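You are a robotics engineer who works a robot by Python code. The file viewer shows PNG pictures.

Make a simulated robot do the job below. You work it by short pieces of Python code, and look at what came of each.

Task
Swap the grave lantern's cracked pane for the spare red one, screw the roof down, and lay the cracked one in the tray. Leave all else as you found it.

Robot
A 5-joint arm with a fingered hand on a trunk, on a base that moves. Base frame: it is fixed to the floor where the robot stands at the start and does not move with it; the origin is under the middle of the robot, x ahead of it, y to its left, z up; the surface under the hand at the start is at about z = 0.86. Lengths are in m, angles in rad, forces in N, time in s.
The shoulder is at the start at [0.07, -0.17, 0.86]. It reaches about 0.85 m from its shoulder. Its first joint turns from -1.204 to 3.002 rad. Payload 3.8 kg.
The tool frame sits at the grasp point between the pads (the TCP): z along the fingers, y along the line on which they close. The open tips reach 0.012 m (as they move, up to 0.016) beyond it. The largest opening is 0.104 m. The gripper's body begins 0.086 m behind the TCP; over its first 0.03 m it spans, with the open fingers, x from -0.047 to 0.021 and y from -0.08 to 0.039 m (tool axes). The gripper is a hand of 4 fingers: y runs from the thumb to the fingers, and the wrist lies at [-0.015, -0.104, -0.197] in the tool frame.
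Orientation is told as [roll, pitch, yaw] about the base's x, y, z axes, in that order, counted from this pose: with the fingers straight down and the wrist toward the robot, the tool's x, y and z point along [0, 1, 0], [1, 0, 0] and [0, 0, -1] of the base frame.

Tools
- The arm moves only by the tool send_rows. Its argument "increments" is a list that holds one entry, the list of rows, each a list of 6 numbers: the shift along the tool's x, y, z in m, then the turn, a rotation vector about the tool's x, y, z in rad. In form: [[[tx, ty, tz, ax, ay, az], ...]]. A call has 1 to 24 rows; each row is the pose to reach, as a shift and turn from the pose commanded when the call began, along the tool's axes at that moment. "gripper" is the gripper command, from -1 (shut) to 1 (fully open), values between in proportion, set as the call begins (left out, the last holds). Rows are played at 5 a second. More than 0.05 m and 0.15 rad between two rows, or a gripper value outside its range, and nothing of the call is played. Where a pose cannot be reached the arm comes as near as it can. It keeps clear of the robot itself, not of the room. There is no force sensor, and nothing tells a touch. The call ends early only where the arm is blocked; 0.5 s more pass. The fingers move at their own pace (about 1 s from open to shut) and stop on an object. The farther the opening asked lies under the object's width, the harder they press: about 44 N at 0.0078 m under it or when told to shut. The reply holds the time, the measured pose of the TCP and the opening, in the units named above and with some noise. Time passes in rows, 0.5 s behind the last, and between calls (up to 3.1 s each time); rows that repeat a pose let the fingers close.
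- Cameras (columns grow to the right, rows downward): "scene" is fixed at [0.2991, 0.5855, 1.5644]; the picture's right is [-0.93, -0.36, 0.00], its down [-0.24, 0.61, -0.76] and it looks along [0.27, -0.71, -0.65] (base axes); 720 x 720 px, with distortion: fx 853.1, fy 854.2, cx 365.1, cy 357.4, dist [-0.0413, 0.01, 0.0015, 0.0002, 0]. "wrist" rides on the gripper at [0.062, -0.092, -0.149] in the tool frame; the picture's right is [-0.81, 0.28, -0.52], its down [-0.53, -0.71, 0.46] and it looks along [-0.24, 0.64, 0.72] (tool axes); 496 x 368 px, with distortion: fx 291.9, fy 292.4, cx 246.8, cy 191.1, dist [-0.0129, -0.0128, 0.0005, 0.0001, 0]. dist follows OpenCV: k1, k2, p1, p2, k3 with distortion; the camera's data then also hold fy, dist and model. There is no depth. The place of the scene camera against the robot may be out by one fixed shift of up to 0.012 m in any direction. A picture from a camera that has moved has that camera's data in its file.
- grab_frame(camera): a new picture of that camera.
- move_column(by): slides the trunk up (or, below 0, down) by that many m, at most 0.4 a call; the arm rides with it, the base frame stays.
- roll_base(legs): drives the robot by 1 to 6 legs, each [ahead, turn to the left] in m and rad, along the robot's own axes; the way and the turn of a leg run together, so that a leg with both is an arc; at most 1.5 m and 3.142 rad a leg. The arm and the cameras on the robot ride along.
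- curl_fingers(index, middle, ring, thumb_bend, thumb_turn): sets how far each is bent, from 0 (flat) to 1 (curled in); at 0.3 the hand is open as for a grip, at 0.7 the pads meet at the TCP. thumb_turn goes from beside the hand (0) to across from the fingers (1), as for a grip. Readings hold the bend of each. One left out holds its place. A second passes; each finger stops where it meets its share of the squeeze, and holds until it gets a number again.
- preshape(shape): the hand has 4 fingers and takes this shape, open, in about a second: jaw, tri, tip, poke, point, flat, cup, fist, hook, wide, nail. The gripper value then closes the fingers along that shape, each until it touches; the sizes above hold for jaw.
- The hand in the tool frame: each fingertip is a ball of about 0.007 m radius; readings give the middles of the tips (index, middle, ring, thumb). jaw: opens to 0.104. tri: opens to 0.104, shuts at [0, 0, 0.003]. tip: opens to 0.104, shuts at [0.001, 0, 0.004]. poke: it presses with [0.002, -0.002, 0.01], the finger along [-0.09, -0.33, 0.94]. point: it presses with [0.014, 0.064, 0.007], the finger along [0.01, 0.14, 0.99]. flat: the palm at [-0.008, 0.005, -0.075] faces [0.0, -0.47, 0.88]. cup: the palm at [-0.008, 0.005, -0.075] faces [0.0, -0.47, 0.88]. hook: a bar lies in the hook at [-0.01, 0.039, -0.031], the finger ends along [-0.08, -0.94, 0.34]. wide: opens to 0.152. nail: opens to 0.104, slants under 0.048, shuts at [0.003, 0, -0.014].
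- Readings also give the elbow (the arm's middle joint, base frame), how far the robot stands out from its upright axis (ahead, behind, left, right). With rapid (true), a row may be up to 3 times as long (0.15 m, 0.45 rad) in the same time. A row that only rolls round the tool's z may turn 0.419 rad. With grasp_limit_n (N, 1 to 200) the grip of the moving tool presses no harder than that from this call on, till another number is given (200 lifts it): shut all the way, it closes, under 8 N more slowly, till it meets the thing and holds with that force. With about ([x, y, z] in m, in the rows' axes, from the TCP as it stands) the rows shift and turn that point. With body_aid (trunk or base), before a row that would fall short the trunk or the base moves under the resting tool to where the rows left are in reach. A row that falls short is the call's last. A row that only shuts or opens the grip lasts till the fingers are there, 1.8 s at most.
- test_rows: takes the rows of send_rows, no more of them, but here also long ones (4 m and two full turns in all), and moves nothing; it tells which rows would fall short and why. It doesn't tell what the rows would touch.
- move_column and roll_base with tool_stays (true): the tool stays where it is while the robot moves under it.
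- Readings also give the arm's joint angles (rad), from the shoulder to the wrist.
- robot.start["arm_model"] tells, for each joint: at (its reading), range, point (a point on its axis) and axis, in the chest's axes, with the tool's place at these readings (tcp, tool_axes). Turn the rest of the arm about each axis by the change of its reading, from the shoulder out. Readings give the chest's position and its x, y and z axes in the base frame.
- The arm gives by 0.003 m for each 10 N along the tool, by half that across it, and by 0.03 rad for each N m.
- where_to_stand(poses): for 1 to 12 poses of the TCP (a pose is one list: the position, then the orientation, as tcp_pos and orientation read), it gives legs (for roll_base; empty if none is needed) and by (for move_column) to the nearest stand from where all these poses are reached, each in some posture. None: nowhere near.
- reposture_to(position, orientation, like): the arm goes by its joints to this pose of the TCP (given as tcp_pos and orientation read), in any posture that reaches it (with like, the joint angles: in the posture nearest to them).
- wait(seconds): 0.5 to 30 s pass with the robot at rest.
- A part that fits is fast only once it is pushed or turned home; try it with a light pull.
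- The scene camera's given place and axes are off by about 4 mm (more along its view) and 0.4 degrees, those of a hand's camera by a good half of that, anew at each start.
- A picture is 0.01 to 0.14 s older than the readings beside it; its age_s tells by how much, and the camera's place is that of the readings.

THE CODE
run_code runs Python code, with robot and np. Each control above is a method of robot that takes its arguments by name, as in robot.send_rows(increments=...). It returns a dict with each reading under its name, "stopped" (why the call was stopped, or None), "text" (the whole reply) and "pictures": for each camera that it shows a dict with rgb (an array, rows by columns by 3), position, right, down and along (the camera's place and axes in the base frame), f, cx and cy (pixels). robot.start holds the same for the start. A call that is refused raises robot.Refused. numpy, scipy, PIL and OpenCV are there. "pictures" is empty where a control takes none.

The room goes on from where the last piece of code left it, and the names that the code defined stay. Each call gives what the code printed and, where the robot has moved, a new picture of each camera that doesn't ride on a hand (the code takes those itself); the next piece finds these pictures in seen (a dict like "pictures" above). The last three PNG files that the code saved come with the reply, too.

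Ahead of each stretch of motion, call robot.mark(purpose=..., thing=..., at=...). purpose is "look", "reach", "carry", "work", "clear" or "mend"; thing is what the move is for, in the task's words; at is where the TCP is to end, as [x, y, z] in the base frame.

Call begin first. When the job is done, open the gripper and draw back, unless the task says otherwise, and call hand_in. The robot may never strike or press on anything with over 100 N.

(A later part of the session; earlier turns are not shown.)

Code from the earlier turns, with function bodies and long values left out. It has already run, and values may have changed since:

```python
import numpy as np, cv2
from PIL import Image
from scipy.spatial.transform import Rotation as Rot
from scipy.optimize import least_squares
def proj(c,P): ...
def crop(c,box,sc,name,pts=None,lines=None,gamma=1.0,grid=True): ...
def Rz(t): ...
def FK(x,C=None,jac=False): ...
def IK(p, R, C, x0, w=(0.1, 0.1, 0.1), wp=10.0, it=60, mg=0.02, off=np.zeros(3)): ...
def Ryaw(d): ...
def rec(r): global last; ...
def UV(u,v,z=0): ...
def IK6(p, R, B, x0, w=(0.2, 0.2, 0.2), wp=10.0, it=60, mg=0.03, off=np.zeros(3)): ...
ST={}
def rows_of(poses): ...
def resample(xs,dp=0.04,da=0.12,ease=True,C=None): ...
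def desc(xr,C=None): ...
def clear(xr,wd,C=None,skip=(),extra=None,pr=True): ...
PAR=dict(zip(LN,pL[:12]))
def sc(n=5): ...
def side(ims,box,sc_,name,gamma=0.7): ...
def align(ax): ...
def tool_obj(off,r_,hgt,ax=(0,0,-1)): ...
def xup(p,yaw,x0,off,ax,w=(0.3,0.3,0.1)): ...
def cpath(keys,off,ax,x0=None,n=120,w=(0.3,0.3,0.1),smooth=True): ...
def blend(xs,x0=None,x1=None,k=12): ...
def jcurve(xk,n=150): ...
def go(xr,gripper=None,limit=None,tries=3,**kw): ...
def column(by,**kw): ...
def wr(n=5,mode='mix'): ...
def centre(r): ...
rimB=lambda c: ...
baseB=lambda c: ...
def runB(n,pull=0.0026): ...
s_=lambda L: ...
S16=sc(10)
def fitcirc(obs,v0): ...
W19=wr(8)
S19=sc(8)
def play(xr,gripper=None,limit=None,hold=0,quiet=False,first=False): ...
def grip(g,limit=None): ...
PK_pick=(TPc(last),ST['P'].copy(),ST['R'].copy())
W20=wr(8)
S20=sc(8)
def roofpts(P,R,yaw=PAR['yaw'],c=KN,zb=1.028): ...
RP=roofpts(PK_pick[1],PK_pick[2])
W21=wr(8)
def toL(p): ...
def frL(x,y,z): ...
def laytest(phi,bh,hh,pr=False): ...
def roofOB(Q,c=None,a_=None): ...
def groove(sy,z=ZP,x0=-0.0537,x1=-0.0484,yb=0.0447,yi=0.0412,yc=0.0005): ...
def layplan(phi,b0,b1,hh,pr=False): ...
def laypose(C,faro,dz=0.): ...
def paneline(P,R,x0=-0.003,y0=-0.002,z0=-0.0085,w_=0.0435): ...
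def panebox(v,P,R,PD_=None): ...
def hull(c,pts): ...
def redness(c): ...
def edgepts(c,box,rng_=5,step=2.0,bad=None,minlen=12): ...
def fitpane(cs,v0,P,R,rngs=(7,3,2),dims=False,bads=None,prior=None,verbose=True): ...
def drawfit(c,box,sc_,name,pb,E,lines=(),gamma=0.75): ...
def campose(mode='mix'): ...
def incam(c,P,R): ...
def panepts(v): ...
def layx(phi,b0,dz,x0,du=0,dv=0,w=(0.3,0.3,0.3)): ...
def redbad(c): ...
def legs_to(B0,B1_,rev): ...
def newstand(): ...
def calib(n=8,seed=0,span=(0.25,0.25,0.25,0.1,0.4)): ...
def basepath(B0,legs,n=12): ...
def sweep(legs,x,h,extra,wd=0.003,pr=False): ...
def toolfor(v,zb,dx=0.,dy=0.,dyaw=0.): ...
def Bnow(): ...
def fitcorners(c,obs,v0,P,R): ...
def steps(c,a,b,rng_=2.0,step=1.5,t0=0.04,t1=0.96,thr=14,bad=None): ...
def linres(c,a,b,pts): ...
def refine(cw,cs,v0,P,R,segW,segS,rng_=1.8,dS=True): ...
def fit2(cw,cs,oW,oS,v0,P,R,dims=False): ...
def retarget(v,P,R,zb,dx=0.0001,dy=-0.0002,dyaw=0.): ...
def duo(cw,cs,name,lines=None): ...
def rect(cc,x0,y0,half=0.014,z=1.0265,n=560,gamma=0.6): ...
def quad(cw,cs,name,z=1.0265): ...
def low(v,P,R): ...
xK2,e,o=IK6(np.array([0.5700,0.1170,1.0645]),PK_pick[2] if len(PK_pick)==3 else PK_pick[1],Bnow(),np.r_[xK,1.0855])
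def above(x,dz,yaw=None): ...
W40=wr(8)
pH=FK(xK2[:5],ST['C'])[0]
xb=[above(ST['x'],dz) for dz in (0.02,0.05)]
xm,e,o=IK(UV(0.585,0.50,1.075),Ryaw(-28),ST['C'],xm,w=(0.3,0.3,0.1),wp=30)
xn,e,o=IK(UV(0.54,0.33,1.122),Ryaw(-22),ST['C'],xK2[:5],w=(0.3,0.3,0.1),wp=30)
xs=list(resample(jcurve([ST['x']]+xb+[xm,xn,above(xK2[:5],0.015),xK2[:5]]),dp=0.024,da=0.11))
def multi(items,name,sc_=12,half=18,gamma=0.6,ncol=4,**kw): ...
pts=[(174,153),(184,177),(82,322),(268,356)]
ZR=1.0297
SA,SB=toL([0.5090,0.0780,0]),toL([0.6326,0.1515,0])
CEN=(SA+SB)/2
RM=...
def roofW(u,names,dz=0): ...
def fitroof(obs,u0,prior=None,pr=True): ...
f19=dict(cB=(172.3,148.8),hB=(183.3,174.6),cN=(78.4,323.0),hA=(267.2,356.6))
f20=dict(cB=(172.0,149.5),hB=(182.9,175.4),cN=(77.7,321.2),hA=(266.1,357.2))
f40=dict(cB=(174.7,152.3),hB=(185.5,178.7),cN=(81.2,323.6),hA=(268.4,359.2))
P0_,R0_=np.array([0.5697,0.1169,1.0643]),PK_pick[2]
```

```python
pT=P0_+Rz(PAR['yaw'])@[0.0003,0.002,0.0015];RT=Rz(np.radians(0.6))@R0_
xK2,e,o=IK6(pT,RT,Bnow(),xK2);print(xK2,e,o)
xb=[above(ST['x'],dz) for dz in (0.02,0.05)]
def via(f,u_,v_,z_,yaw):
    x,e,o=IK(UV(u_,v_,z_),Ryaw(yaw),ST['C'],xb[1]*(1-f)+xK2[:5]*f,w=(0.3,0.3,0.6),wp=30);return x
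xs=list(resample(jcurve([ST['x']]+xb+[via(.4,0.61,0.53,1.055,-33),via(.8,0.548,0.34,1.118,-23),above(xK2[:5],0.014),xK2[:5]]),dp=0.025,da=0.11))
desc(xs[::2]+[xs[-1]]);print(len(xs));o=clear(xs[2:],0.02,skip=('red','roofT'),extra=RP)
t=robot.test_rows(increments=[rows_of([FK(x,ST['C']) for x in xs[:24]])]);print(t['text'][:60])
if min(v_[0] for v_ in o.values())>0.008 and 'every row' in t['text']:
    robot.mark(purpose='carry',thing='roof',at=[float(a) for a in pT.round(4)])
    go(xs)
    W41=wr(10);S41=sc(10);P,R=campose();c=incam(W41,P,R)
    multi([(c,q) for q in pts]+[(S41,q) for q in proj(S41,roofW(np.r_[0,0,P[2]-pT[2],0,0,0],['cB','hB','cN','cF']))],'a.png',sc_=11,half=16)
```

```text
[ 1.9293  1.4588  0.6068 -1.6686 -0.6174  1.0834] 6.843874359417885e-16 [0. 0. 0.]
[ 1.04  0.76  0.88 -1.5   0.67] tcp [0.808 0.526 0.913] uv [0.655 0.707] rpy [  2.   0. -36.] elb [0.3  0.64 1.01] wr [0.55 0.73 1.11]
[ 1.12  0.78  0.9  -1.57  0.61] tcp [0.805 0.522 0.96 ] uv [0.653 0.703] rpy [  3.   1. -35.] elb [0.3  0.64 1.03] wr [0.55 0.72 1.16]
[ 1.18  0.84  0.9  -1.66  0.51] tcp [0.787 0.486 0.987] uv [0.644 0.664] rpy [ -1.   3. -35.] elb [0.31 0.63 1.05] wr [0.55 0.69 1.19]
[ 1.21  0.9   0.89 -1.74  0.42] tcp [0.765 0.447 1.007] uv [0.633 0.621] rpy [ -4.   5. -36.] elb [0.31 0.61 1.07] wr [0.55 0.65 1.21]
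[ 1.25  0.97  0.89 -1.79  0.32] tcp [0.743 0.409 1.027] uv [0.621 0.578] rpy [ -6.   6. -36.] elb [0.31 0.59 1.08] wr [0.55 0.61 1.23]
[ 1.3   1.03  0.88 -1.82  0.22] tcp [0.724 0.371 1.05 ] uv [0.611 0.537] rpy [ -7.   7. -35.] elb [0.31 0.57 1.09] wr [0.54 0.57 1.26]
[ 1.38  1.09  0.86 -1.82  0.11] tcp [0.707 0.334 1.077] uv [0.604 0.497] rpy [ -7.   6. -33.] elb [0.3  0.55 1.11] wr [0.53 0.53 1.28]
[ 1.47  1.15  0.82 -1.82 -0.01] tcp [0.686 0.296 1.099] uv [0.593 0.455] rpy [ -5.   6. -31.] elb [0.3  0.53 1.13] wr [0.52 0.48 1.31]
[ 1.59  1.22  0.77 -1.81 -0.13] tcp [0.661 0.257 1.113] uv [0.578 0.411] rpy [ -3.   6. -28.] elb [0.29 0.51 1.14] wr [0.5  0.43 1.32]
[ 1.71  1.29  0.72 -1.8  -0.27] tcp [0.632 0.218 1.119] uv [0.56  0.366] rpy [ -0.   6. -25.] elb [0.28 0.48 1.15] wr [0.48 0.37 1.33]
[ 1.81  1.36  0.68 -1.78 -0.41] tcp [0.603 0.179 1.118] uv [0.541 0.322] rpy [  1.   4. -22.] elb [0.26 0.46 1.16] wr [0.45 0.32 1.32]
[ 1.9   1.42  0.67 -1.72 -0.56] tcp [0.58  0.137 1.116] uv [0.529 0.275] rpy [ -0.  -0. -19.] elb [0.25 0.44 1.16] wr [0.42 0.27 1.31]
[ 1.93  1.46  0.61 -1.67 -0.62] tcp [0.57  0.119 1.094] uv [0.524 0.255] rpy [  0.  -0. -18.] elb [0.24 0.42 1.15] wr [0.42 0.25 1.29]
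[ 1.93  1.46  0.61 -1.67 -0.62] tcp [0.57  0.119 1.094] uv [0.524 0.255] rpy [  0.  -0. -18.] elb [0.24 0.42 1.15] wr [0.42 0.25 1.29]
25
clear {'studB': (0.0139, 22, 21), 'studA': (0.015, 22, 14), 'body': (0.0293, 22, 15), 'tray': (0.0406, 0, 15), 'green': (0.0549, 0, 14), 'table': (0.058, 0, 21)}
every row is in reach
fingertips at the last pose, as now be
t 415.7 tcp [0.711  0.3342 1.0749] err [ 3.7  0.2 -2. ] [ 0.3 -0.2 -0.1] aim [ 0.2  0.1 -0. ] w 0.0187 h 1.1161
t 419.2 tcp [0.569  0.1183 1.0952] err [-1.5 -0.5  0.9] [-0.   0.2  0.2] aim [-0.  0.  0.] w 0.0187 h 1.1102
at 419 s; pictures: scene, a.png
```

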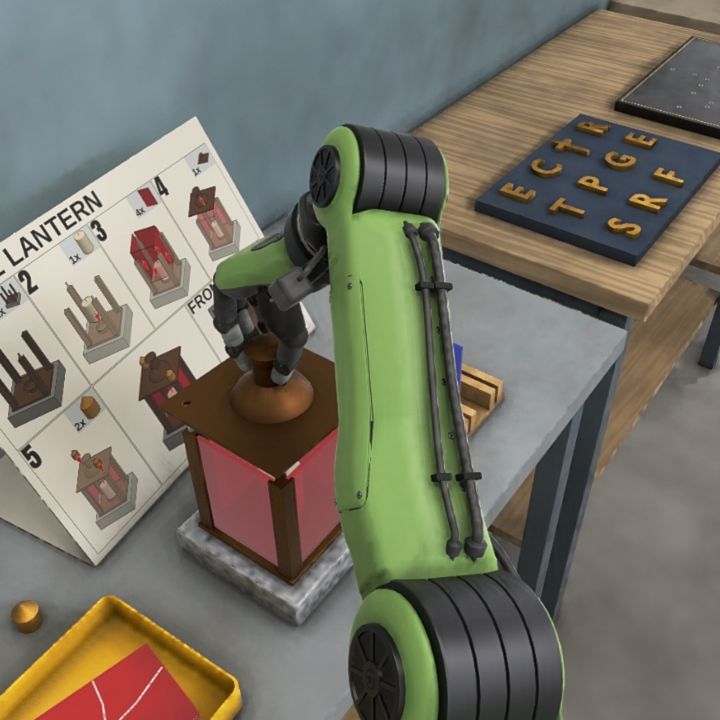

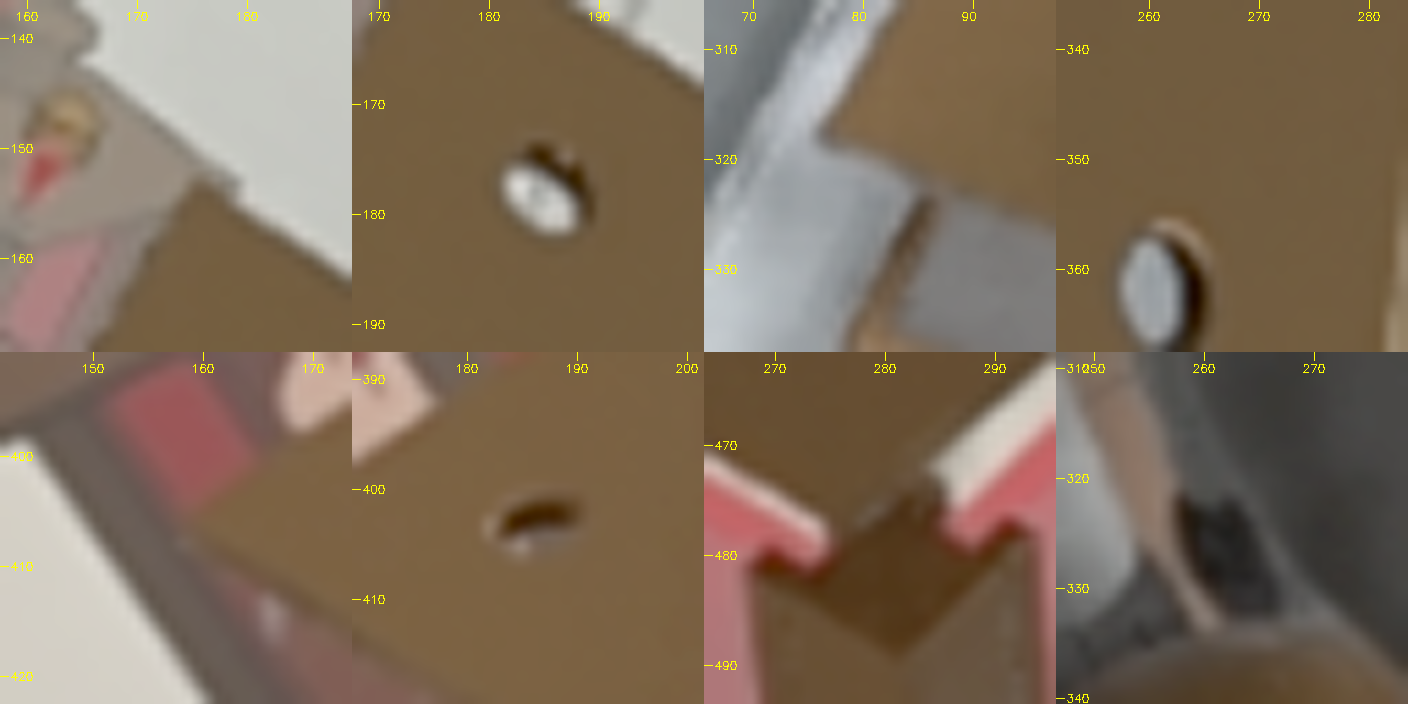

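```python
f41=dict(cB=(175.4,152.6),hB=(185.5,177.8),cN=(75.4,318.2),hA=(261.5,361.6));s41=dict(cB=(158.0,405.5),hB=(185.9,403.6))
u=fitroof([(c,f41)],np.r_[0,0,0.03,0,0,0]);u=fitroof([(c,f41),(S41,s41)],u)
ol=lambda u,dz=0:roofW(u,['cB','cN','cA','cF','cB'],dz)
crop(c,(0,120,330,368),4,'w.png',gamma=0.6,lines=[ol(u)])
crop(S41,(145,320,360,500),6,'s.png',gamma=0.6,lines=[ol(u),ol(u,-0.003)])
side([W19,W41],(0,230,200,368),4,'a.png',gamma=0.6)
```

```text
u mm [-0.28  1.52 26.6 ] deg [-0.12  0.07 -1.85] res [ 0.   0.3 -0.  -0.4  0.   0.  -0.   0.1]
u mm [-0.71  1.37 27.22] deg [ 1.1   0.52 -1.86] res [ 0.6 -0.3  0.6 -0.7  0.3  0.3 -0.   0.8 -0.5  1.  -0.5  0.5]
at 419 s; pictures: w.png, s.png, a.png
```

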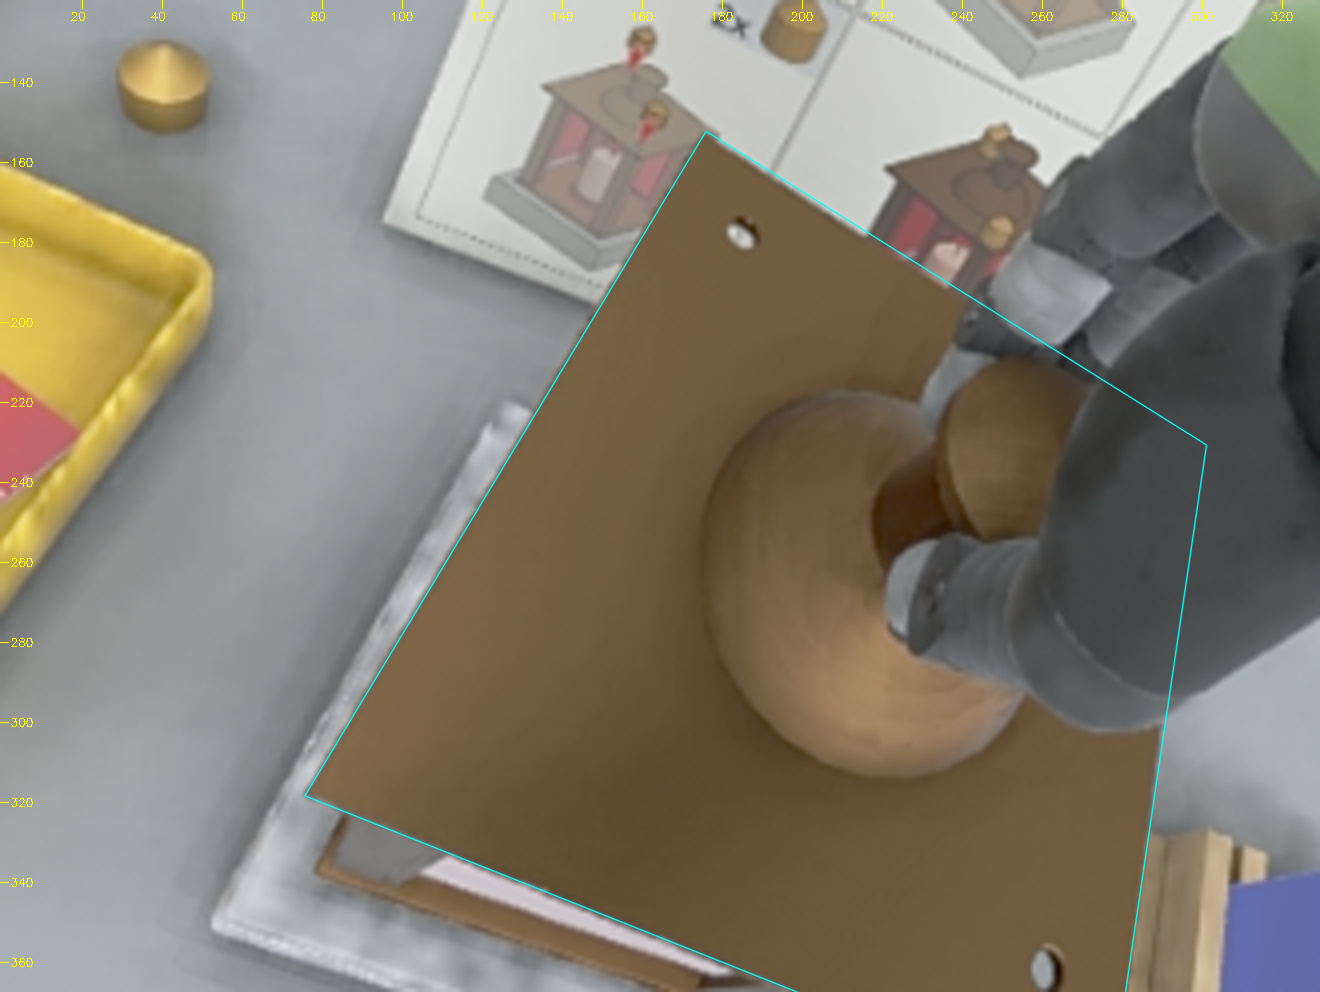

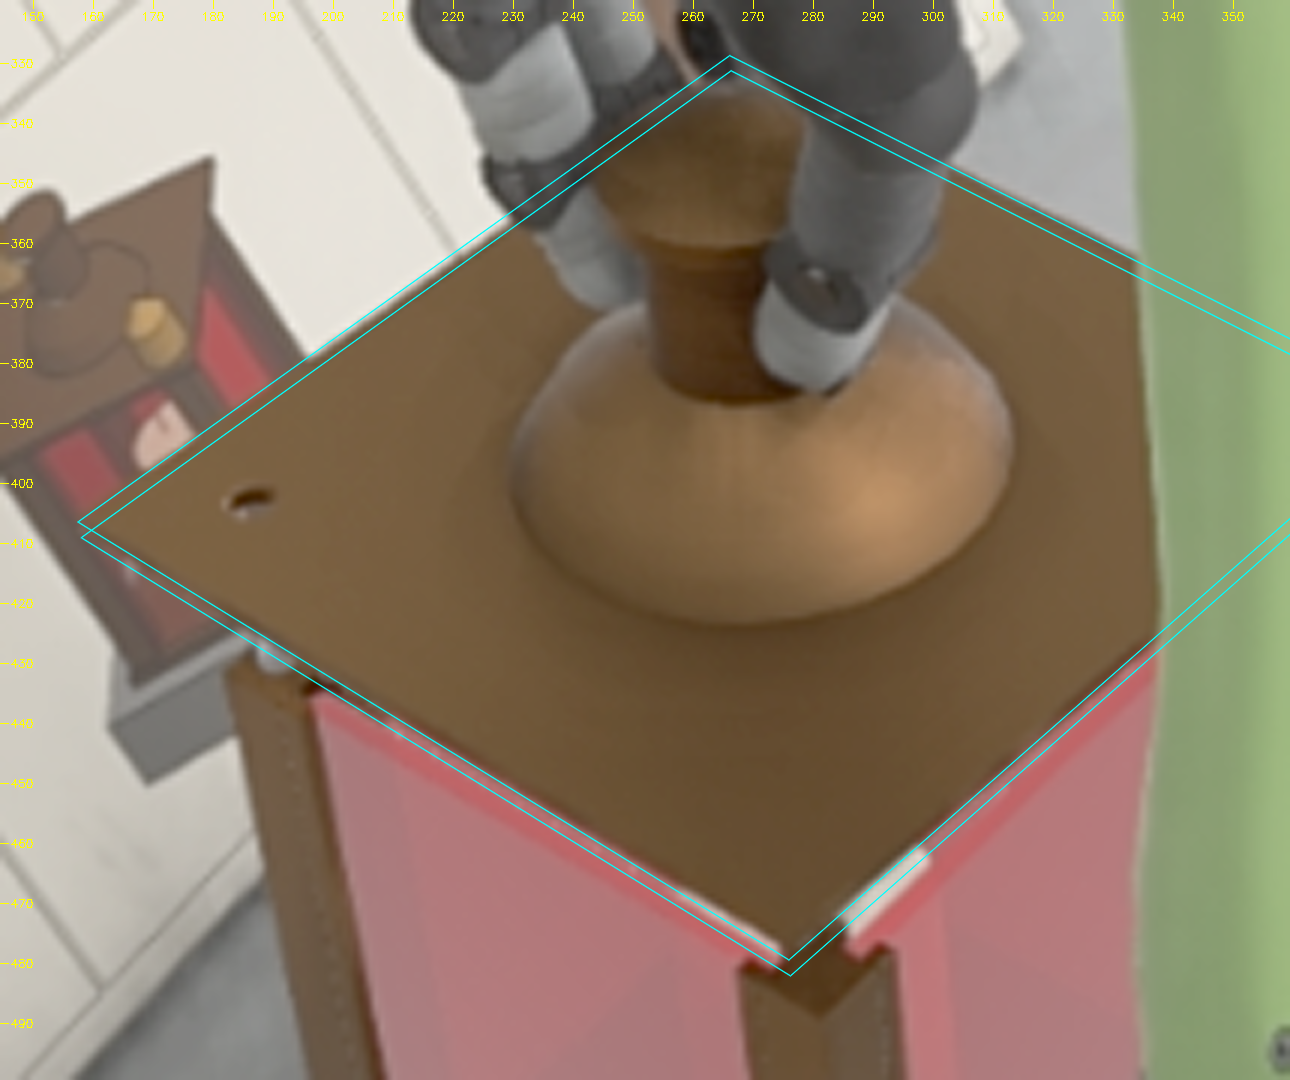

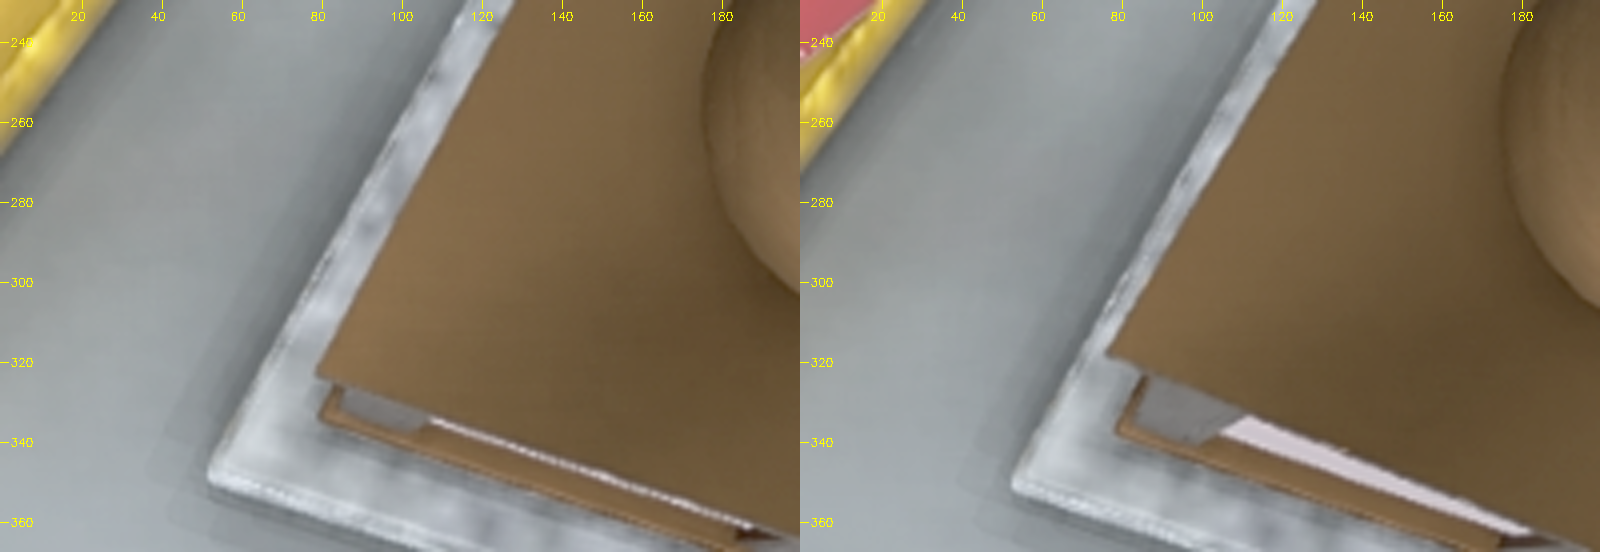

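```python
hb,zb,hs,zs=PAR['hb'],PAR['zb'],PAR['hs'],PAR['zs']
STAT={'floor':(frL(-hb,hb,zb),frL(-hb,-hb,zb),0.04,0.55),'plx':(frL(-hs,hs,zs),frL(-hs,-hs,zs),0.05,0.35),'ply':(frL(-hs,hs,zs),frL(hs,hs,zs),0.04,0.85),'floory':(frL(-hb,hb,zb),frL(hb,hb,zb),0.02,0.06)}
REW=[('cB','cN',0.22,0.96),('cN','cA',0.03,0.17),('cN','cA',0.24,0.52),('cB','cF',0.06,0.25),('cF','cA',0.50,0.78)]
RES=[('cB','cN',0.36,0.92),('cN','cA',0.12,0.52),('cB','cF',0.38,0.62),('cF','cA',0.42,0.60)]
def camon(w_,P_,R_,d): return incam(w_,P_+d[:3],Rot.from_rotvec(d[3:6]).as_matrix()@R_)
def grabedges(cw,cs,u,rng_=2.5):
    EW=[steps(cw,*roofW(u,[a,b]),rng_,t0=t0,t1=t1,thr=10) for a,b,t0,t1 in REW]
    ES=[steps(cs,*roofW(u,[a,b]),rng_,t0=t0,t1=t1,thr=10) for a,b,t0,t1 in RES]
    EL={k:steps(cw,a,b,2.0,t0=t0,t1=t1,thr=10) for k,(a,b,t0,t1) in STAT.items()}
    return EW,ES,EL
def edgeres(cw,cs,u,E):
    return [linres(cw,*roofW(u,e[:2]),q) for e,q in zip(REW,E[0])]+[linres(cs,*roofW(u,e[:2]),q) for e,q in zip(RES,E[1])]+[linres(cw,*STAT[k][:2],q) for k,q in E[2].items()]
def showE(cw,cs,E,u):
    for cc,box,sc_,nm,pp in [(cw,(30,130,310,368),4,'w.png',np.vstack(E[0]+list(E[2].values()))),(cs,(145,320,360,515),5,'s.png',np.vstack(E[1]))]:
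        crop(cc,box,sc_,nm,gamma=0.6,lines=[ol(u)]+([[a,b] for a,b,_,_ in STAT.values()] if nm=='w.png' else []));im=np.array(Image.open(nm))
        for q in pp: cv2.circle(im,(int((q[0]-box[0]+.5)*sc_),int((q[1]-box[1]+.5)*sc_)),1,(0,255,0),-1)
        Image.fromarray(im).save(nm)
# reference: seated roof
f=least_squares(lambda d:np.r_[(proj(camon(W19,P0_,R0_,d),roofW(np.zeros(6),list(f19)))-np.array(list(f19.values()))).ravel(),d[:3]/0.002*0.3,d[3:]/0.002*0.3],np.zeros(6),x_scale=0.001);d19=f.x;print(d19,f.fun.round(1))
c19=camon(W19,P0_,R0_,d19);E19=grabedges(c19,S19,np.zeros(6))
r19=edgeres(c19,S19,np.zeros(6),E19);print([(len(a),np.median(a).round(2),a.std().round(2)) for a in r19 if len(a)])
showE(c19,S19,E19,np.zeros(6))
```

```text
[-0.0012 -0.0002  0.0001 -0.      0.0005 -0.0037] [-0.1  0.5  0.2 -0.4 -0.1 -0.3 -0.   0.3 -0.2 -0.   0.  -0.   0.1 -0.5]
[(98, np.float64(-0.44), np.float64(0.09)), (18, np.float64(-0.26), np.float64(0.5)), (40, np.float64(-0.2), np.float64(0.78)), (19, np.float64(0.53), np.float64(0.06)), (32, np.float64(0.25), np.float64(0.36)), (51, np.float64(-1.5), np.float64(0.07)), (37, np.float64(-1.18), np.float64(0.08)), (21, np.float64(1.26), np.float64(0.07)), (16, np.float64(1.15), np.float64(0.09)), (36, np.float64(-1.67), np.float64(0.15)), (1, np.float64(0.89), np.float64(0.0)), (86, np.float64(1.84), np.float64(0.64)), (4, np.float64(2.39), np.float64(1.79))]
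at 419 s; pictures: w.png, s.png
```

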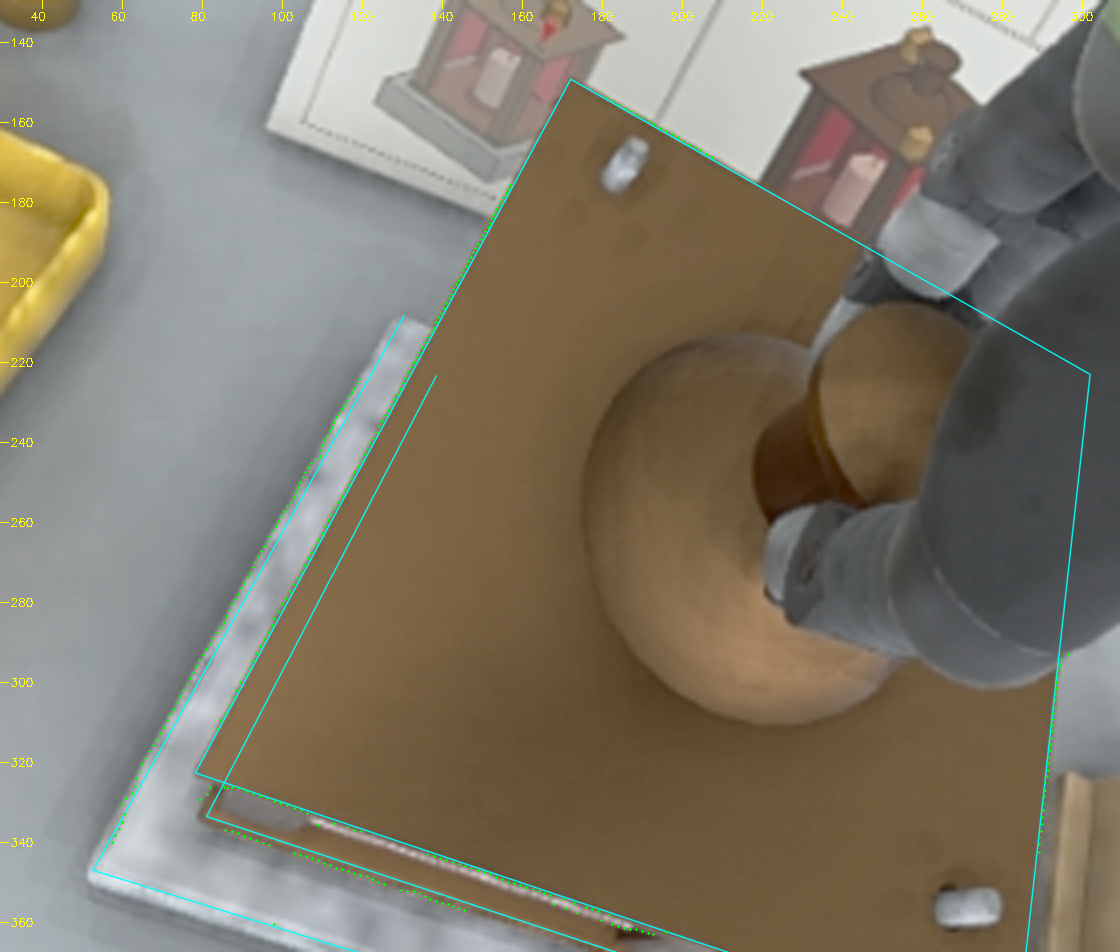

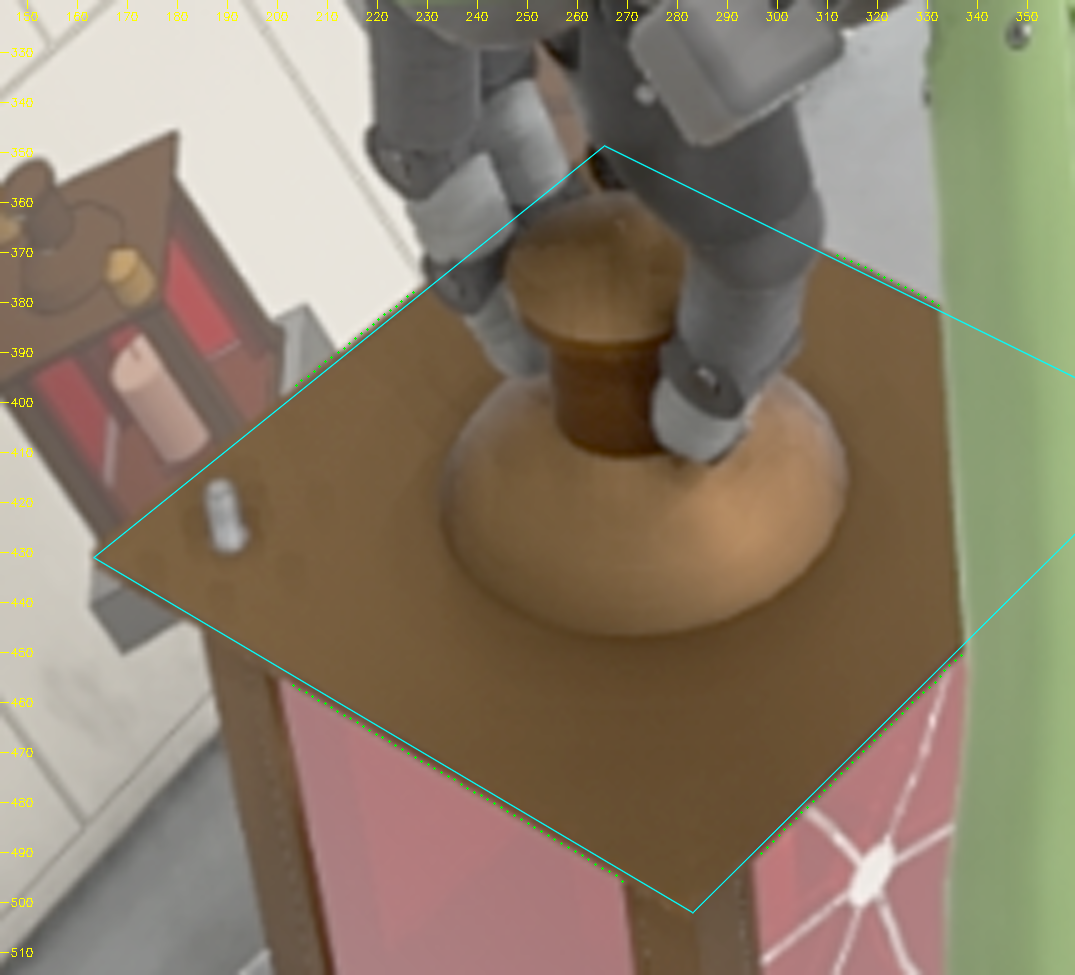

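```python
STAT={'floor':(frL(-hb-.0016,hb,zb),frL(-hb-.0016,-hb,zb),0.04,0.55),'ply':(frL(-hs,hs+.0019,zs),frL(hs,hs+.0019,zs),0.04,0.85),'floory':(frL(-hb,hb+.002,zb),frL(hb,hb+.002,zb),0.0,0.05)}
E19=grabedges(c19,S19,np.zeros(6));r19=edgeres(c19,S19,np.zeros(6),E19);OFFE=[np.median(a) for a in r19];print([(len(a),np.median(a).round(2),a.std().round(2)) for a in r19])
HOFF={k:np.array(f19[k])-proj(c19,roofW(np.zeros(6),[k]))[0] for k in f19}
def fitroof2(w_,s_,P_,R_,u0,fw=None,pr=True,useS=(0,1,2,3)):
    z=np.r_[u0,np.zeros(6)]
    for rng_ in (3.0,2.5):
        E=grabedges(camon(w_,P_,R_,z[6:]),s_,z[:6],rng_)
        def rs(z):
            cw=camon(w_,P_,R_,z[6:]);rr=edgeres(cw,s_,z[:6],E)
            wt=[1]*5+[1.0*(k in useS) for k in range(4)]+[0.7]*3
            o=[(a-b)*w*min(1,(8/max(len(a),1))**0.5) for a,b,w in zip(rr,OFFE,wt)]
            if fw: o+=[(proj(cw,roofW(z[:6],[k]))[0]+HOFF[k]-q)*0.6 for k,q in fw.items()]
            return np.concatenate(o+[z[6:9]/0.001*0.2,z[9:]/0.003*0.2])
        f=least_squares(rs,z,x_scale=0.001,loss='soft_l1',f_scale=0.15);z=f.x
    rr=edgeres(camon(w_,P_,R_,z[6:]),s_,z[:6],E)
    if pr:
        cov=np.linalg.inv(f.jac.T@f.jac)*0.2**2
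        print('u mm',(z[:3]*1000).round(2),'deg',np.degrees(z[3:6]).round(2),'cam',(z[6:9]*1000).round(1),np.degrees(z[9:]).round(2),'sd',(np.sqrt(np.diag(cov))[:3]*1000).round(2))
        print([(len(a),round(float(np.median(a)-b),2)) for a,b in zip(rr,OFFE) if len(a)])
        for k,S_ in (('hA',SA),('hB',SB)): print(k,'lower mouth minus stud top, mm',((toL(roofW(z[:6],[k],-0.003)[0])-toL(roofW(np.zeros(6),[k])[0])*[1,1,0]-[0,0,1.043])*1000).round(1))
    return z,E
z41,E=fitroof2(W41,S41,P,R,u,f41);showE(camon(W41,P,R,z41[6:]),S41,E,z41[:6])
```

```text
[(98, np.float64(-0.44), np.float64(0.09)), (18, np.float64(-0.26), np.float64(0.5)), (40, np.float64(-0.2), np.float64(0.78)), (19, np.float64(0.53), np.float64(0.06)), (32, np.float64(0.25), np.float64(0.36)), (51, np.float64(-1.5), np.float64(0.07)), (37, np.float64(-1.18), np.float64(0.08)), (21, np.float64(1.26), np.float64(0.07)), (16, np.float64(1.15), np.float64(0.09)), (41, np.float64(0.37), np.float64(0.2)), (85, np.float64(-0.2), np.float64(0.31)), (5, np.float64(0.04), np.float64(0.1))]
u mm [-2.16  1.43 28.  ] deg [ 2.27  2.15 -2.18] cam [-1.   0.2  0.8] [-0.08 -0.22 -0.2 ] sd [0.34 0.34 0.45]
[(96, 0.04), (20, 0.27), (37, -0.11), (19, -0.02), (32, -0.01), (45, -0.02), (38, -0.02), (22, 0.01), (16, 0.03), (36, -0.04), (80, 0.1), (4, -0.06)]
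hA lower mouth minus stud top, mm [-4.2  3.5 11.7]
hB lower mouth minus stud top, mm [-0.4 -0.4 11.7]
at 419 s; pictures: w.png, s.png
```

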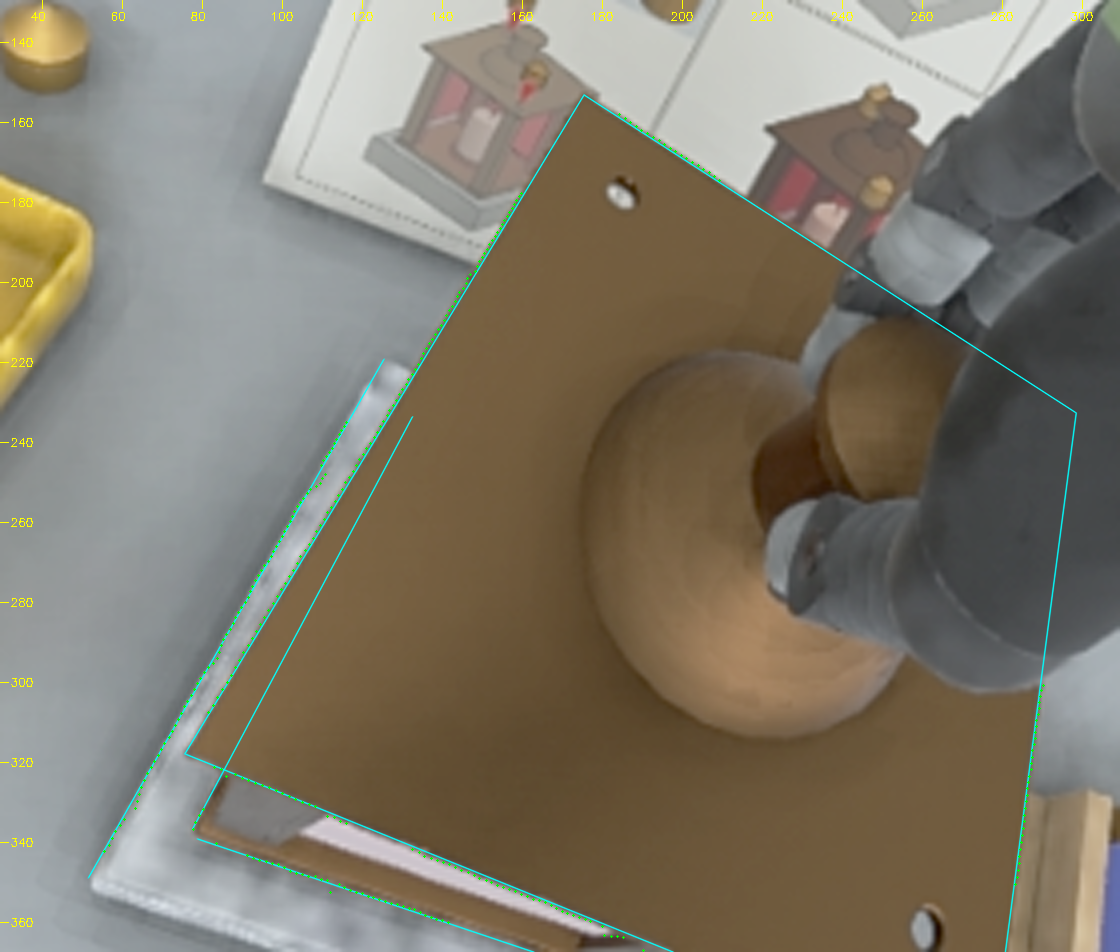

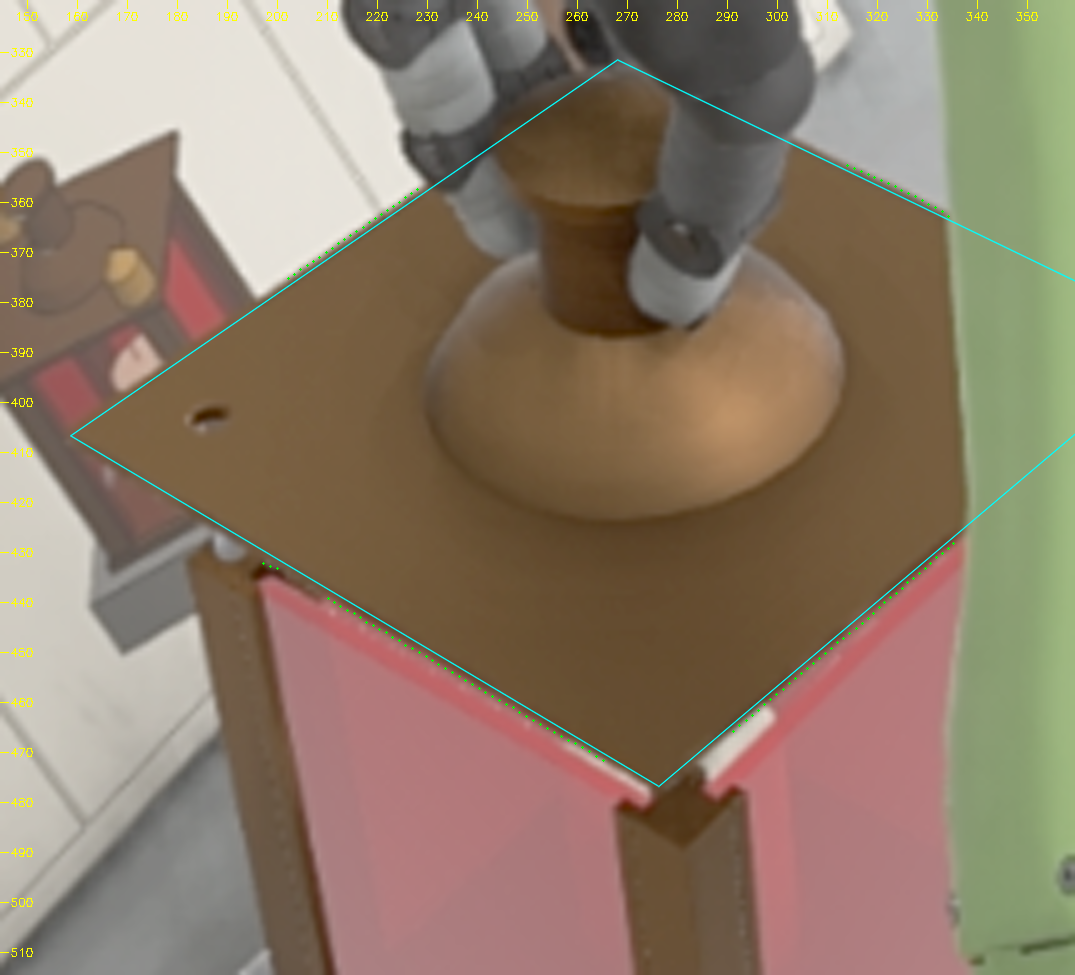

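```python
def roofcorr(u,dz,level=1.0):
    """commanded tool pose that takes the measured roof to dz above its seat"""
    RL=Rz(PAR['yaw']);Rnow=RL@Rot.from_rotvec(u[3:6]).as_matrix()@RL.T
    Rwant=RL@Rot.from_rotvec(np.r_[u[3:5]*(1-level),0]).as_matrix()@RL.T;dR=Rwant@Rnow.T
    c0=roofW(u,[[0,0,-0.003]])[0];c1=roofW(np.r_[0,0,dz,0,0,0],[[0,0,-0.003]])[0]
    return c1+dR@(ST['P']-c0),dR@ST['R'],ST['R'].T@(c0-ST['P']),c1
for lv in (1,0.5,0):
    pc,Rc,offr,c1=roofcorr(z41[:6],0.0185,lv);xT,e,o=IK6(pc,Rc,Bnow(),np.r_[ST['x'],ST['C'][0][2]]);print(lv,pc,xT,round(e,5),o,'now',ST['x'],ST['C'][0][2])
```

```text
1 [0.5711 0.1187 1.0847] [ 1.9444  1.4474  0.6525 -1.6801 -0.6678  1.0858] 0.0 [0. 0. 0.] now [ 1.9293  1.4588  0.6068 -1.6686 -0.6174] 1.1118800352473381
0.5 [0.5716 0.1177 1.0848] [ 1.9491  1.4551  0.6118 -1.6646 -0.6652  1.0985] 0.0 [0. 0. 0.] now [ 1.9293  1.4588  0.6068 -1.6686 -0.6174] 1.1118800352473381
0 [0.5722 0.1168 1.0848] [ 1.9541  1.4635  0.5676 -1.6457 -0.6633  1.1123] 0.0 [0. 0. 0.] now [ 1.9293  1.4588  0.6068 -1.6686 -0.6174] 1.1118800352473381
at 419 s; pictures: none, as the robot has not moved
```

```python
pc,Rc,offr,c1=roofcorr(z41[:6],0.0188,1);xT,e,o=IK6(pc,Rc,Bnow(),np.r_[ST['x'],ST['C'][0][2]])
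robot.mark(purpose='carry',thing='roof',at=[float(a) for a in pc.round(4)])
play([(ST['x']+xT[:5])/2,xT[:5]])
column(xT[5]-ST['C'][0][2])
W42=wr(10);S42=sc(10);P,R=campose();c=incam(W42,P,R)
z42,E=fitroof2(W42,S42,P,R,np.r_[0,0,0.0188,0,0,0]);showE(camon(W42,P,R,z42[6:]),S42,E,z42[:6])
multi([(c,(185,178)),(c,(262,358)),(S42,(188,414))],'a.png',sc_=20,half=10,ncol=3)
```

```text
t 420.0 tcp [0.571  0.1169 1.1116] err [-0.1 -1.8  0.8] [ 0.1 -0.1 -0.2] aim [0. 0. 0.] w 0.0187 h 1.1147
t 421.0 column -0.025761180583788512 tcp [0.5709 0.1175 1.0865] aim moved [-0.0006 -0.0008 -0.0259] h 1.0855 C 1.0861188546635496 None [-0.538, 0.402]
u mm [ 1.14  0.26 19.21] deg [0.33 0.07 0.05] cam [-0.2  0.7  0.7] [-0.15 -0.22 -0.12] sd [0.39 0.39 0.53]
[(96, -0.01), (20, 0.44), (39, -0.07), (19, 0.01), (32, -0.03), (53, -0.01), (37, -0.0), (22, 0.01), (16, -0.02), (40, -0.01), (81, 0.03), (5, -0.01)]
hA lower mouth minus stud top, mm [1.2 0.2 2.7]
hB lower mouth minus stud top, mm [1.1 0.3 3.1]
at 421 s; pictures: scene, w.png, s.png, a.png
```

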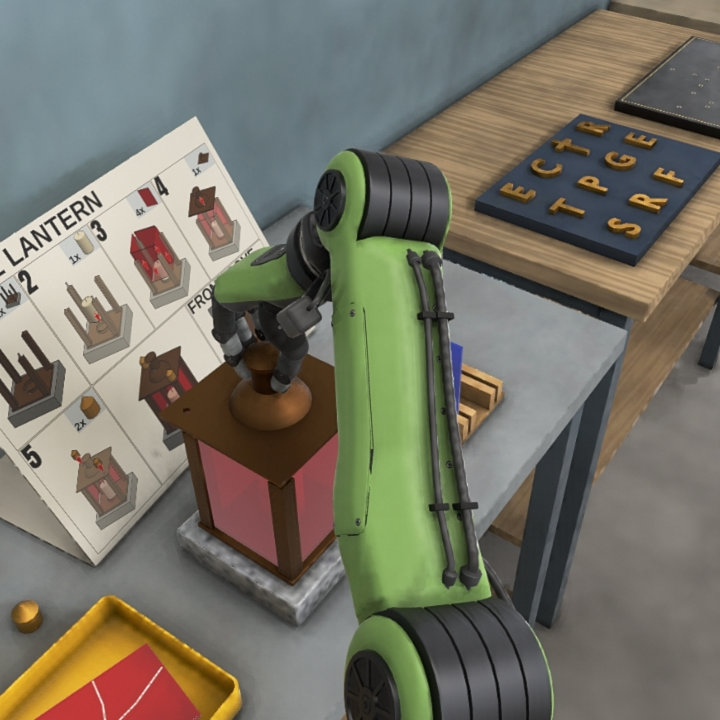

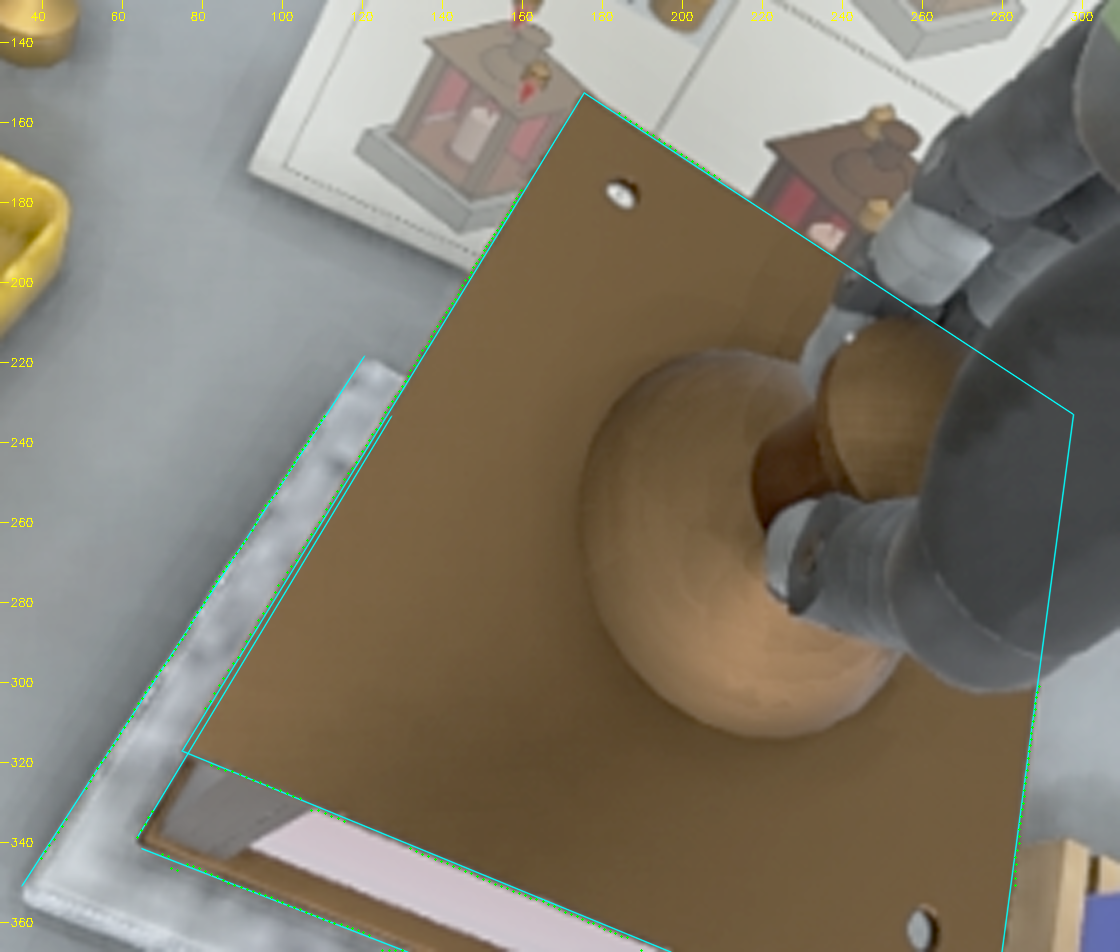

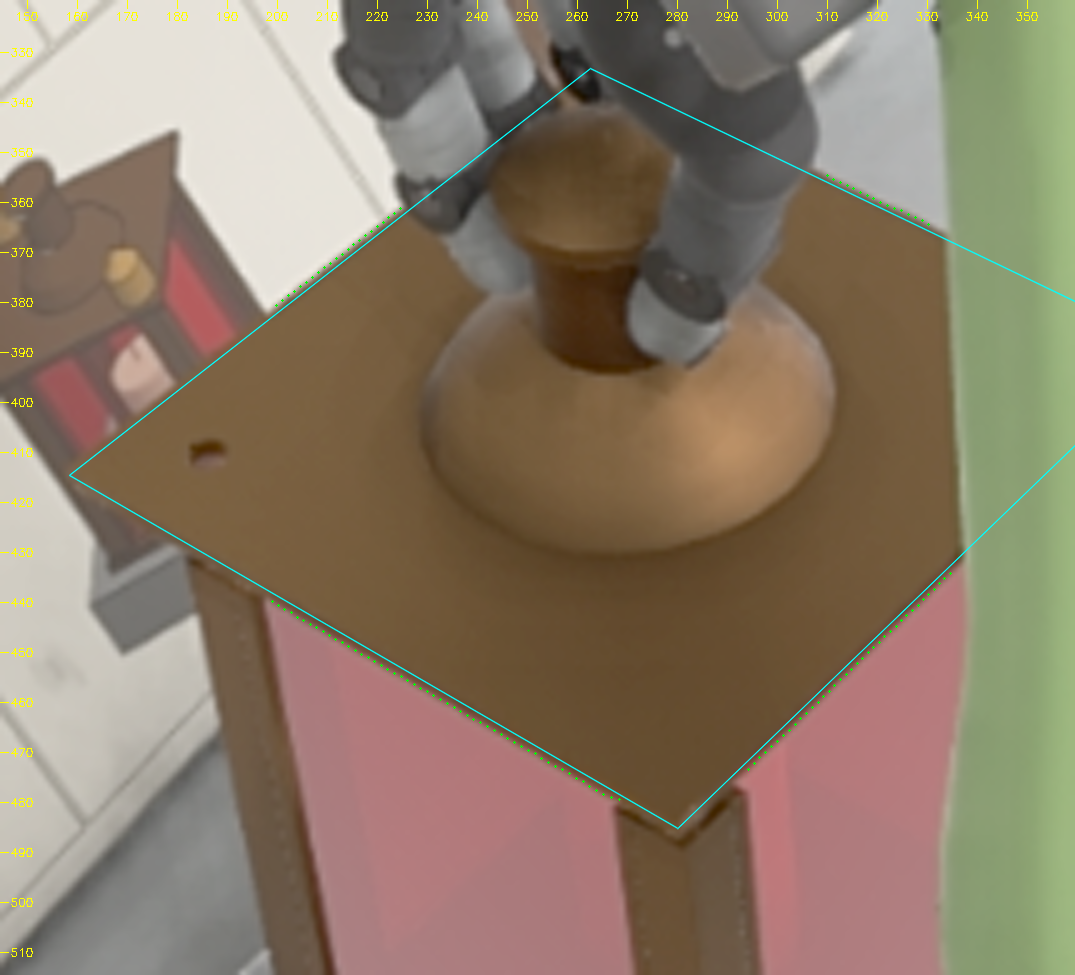

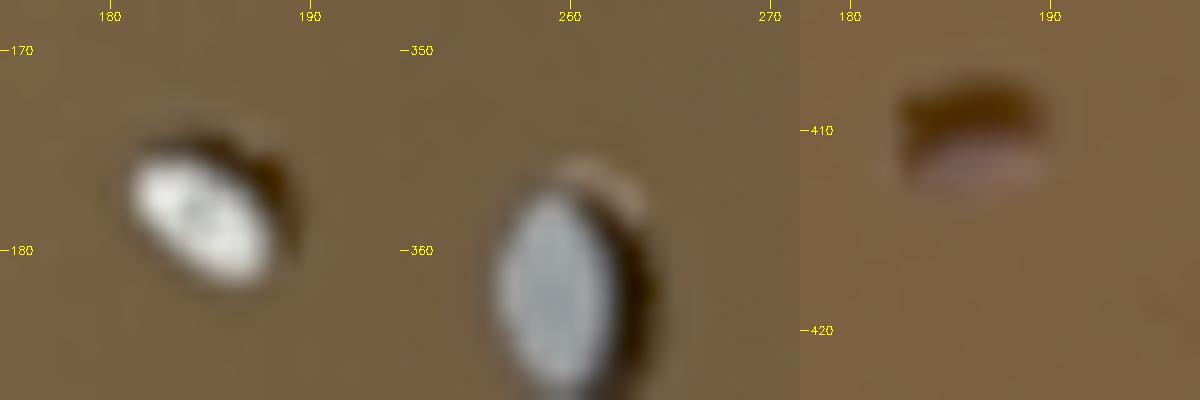

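```python
pc,Rc,offr,c1=roofcorr(z42[:6],0.0188,0)
x5,e,o=IK(c1,Rc,ST['C'],ST['x'],w=(0.3,0.3,1),wp=30,off=offr);print(x5-ST['x'],e,np.degrees(o),FK(x5,ST['C'])[0]-ST['P'])
play([x5])
W43=wr(10);S43=sc(10);P,R=campose();c=incam(W43,P,R)
z43,E=fitroof2(W43,S43,P,R,np.r_[0,0,0.0188,0,0,0])
multi([(c,(185,178)),(c,(262,358)),(S43,(188,414))],'a.png',sc_=20,half=10,ncol=3)
```

```text
[-0.0004  0.0014  0.0009 -0.0034  0.0006] 1.2476236274679503e-06 [ 0.1508  0.0898 -0.0041] [-0.0011 -0.0001 -0.0004]
t 421.5 tcp [0.5699 0.1165 1.0844] err [ 0.4 -1.3 -0.1] [-0.2  0.  -0.1] aim [ 0.1  0.  -0.1] w 0.0191 h 1.0855
u mm [ 0.38 -0.7  17.94] deg [ 0.48 -0.23 -2.14] cam [-0.   0.4  0.9] [-0.11 -0.16 -0.1 ] sd [0.35 0.35 0.47]
[(95, 0.01), (20, 0.51), (41, -0.07), (19, -0.01), (32, -0.01), (52, 0.02), (38, -0.0), (22, 0.02), (16, 0.02), (40, 0.02), (83, 0.1), (5, -0.01)]
hA lower mouth minus stud top, mm [-1.5  1.3  1. ]
hB lower mouth minus stud top, mm [ 2.2 -2.6  2.3]
at 422 s; pictures: scene, a.png
```

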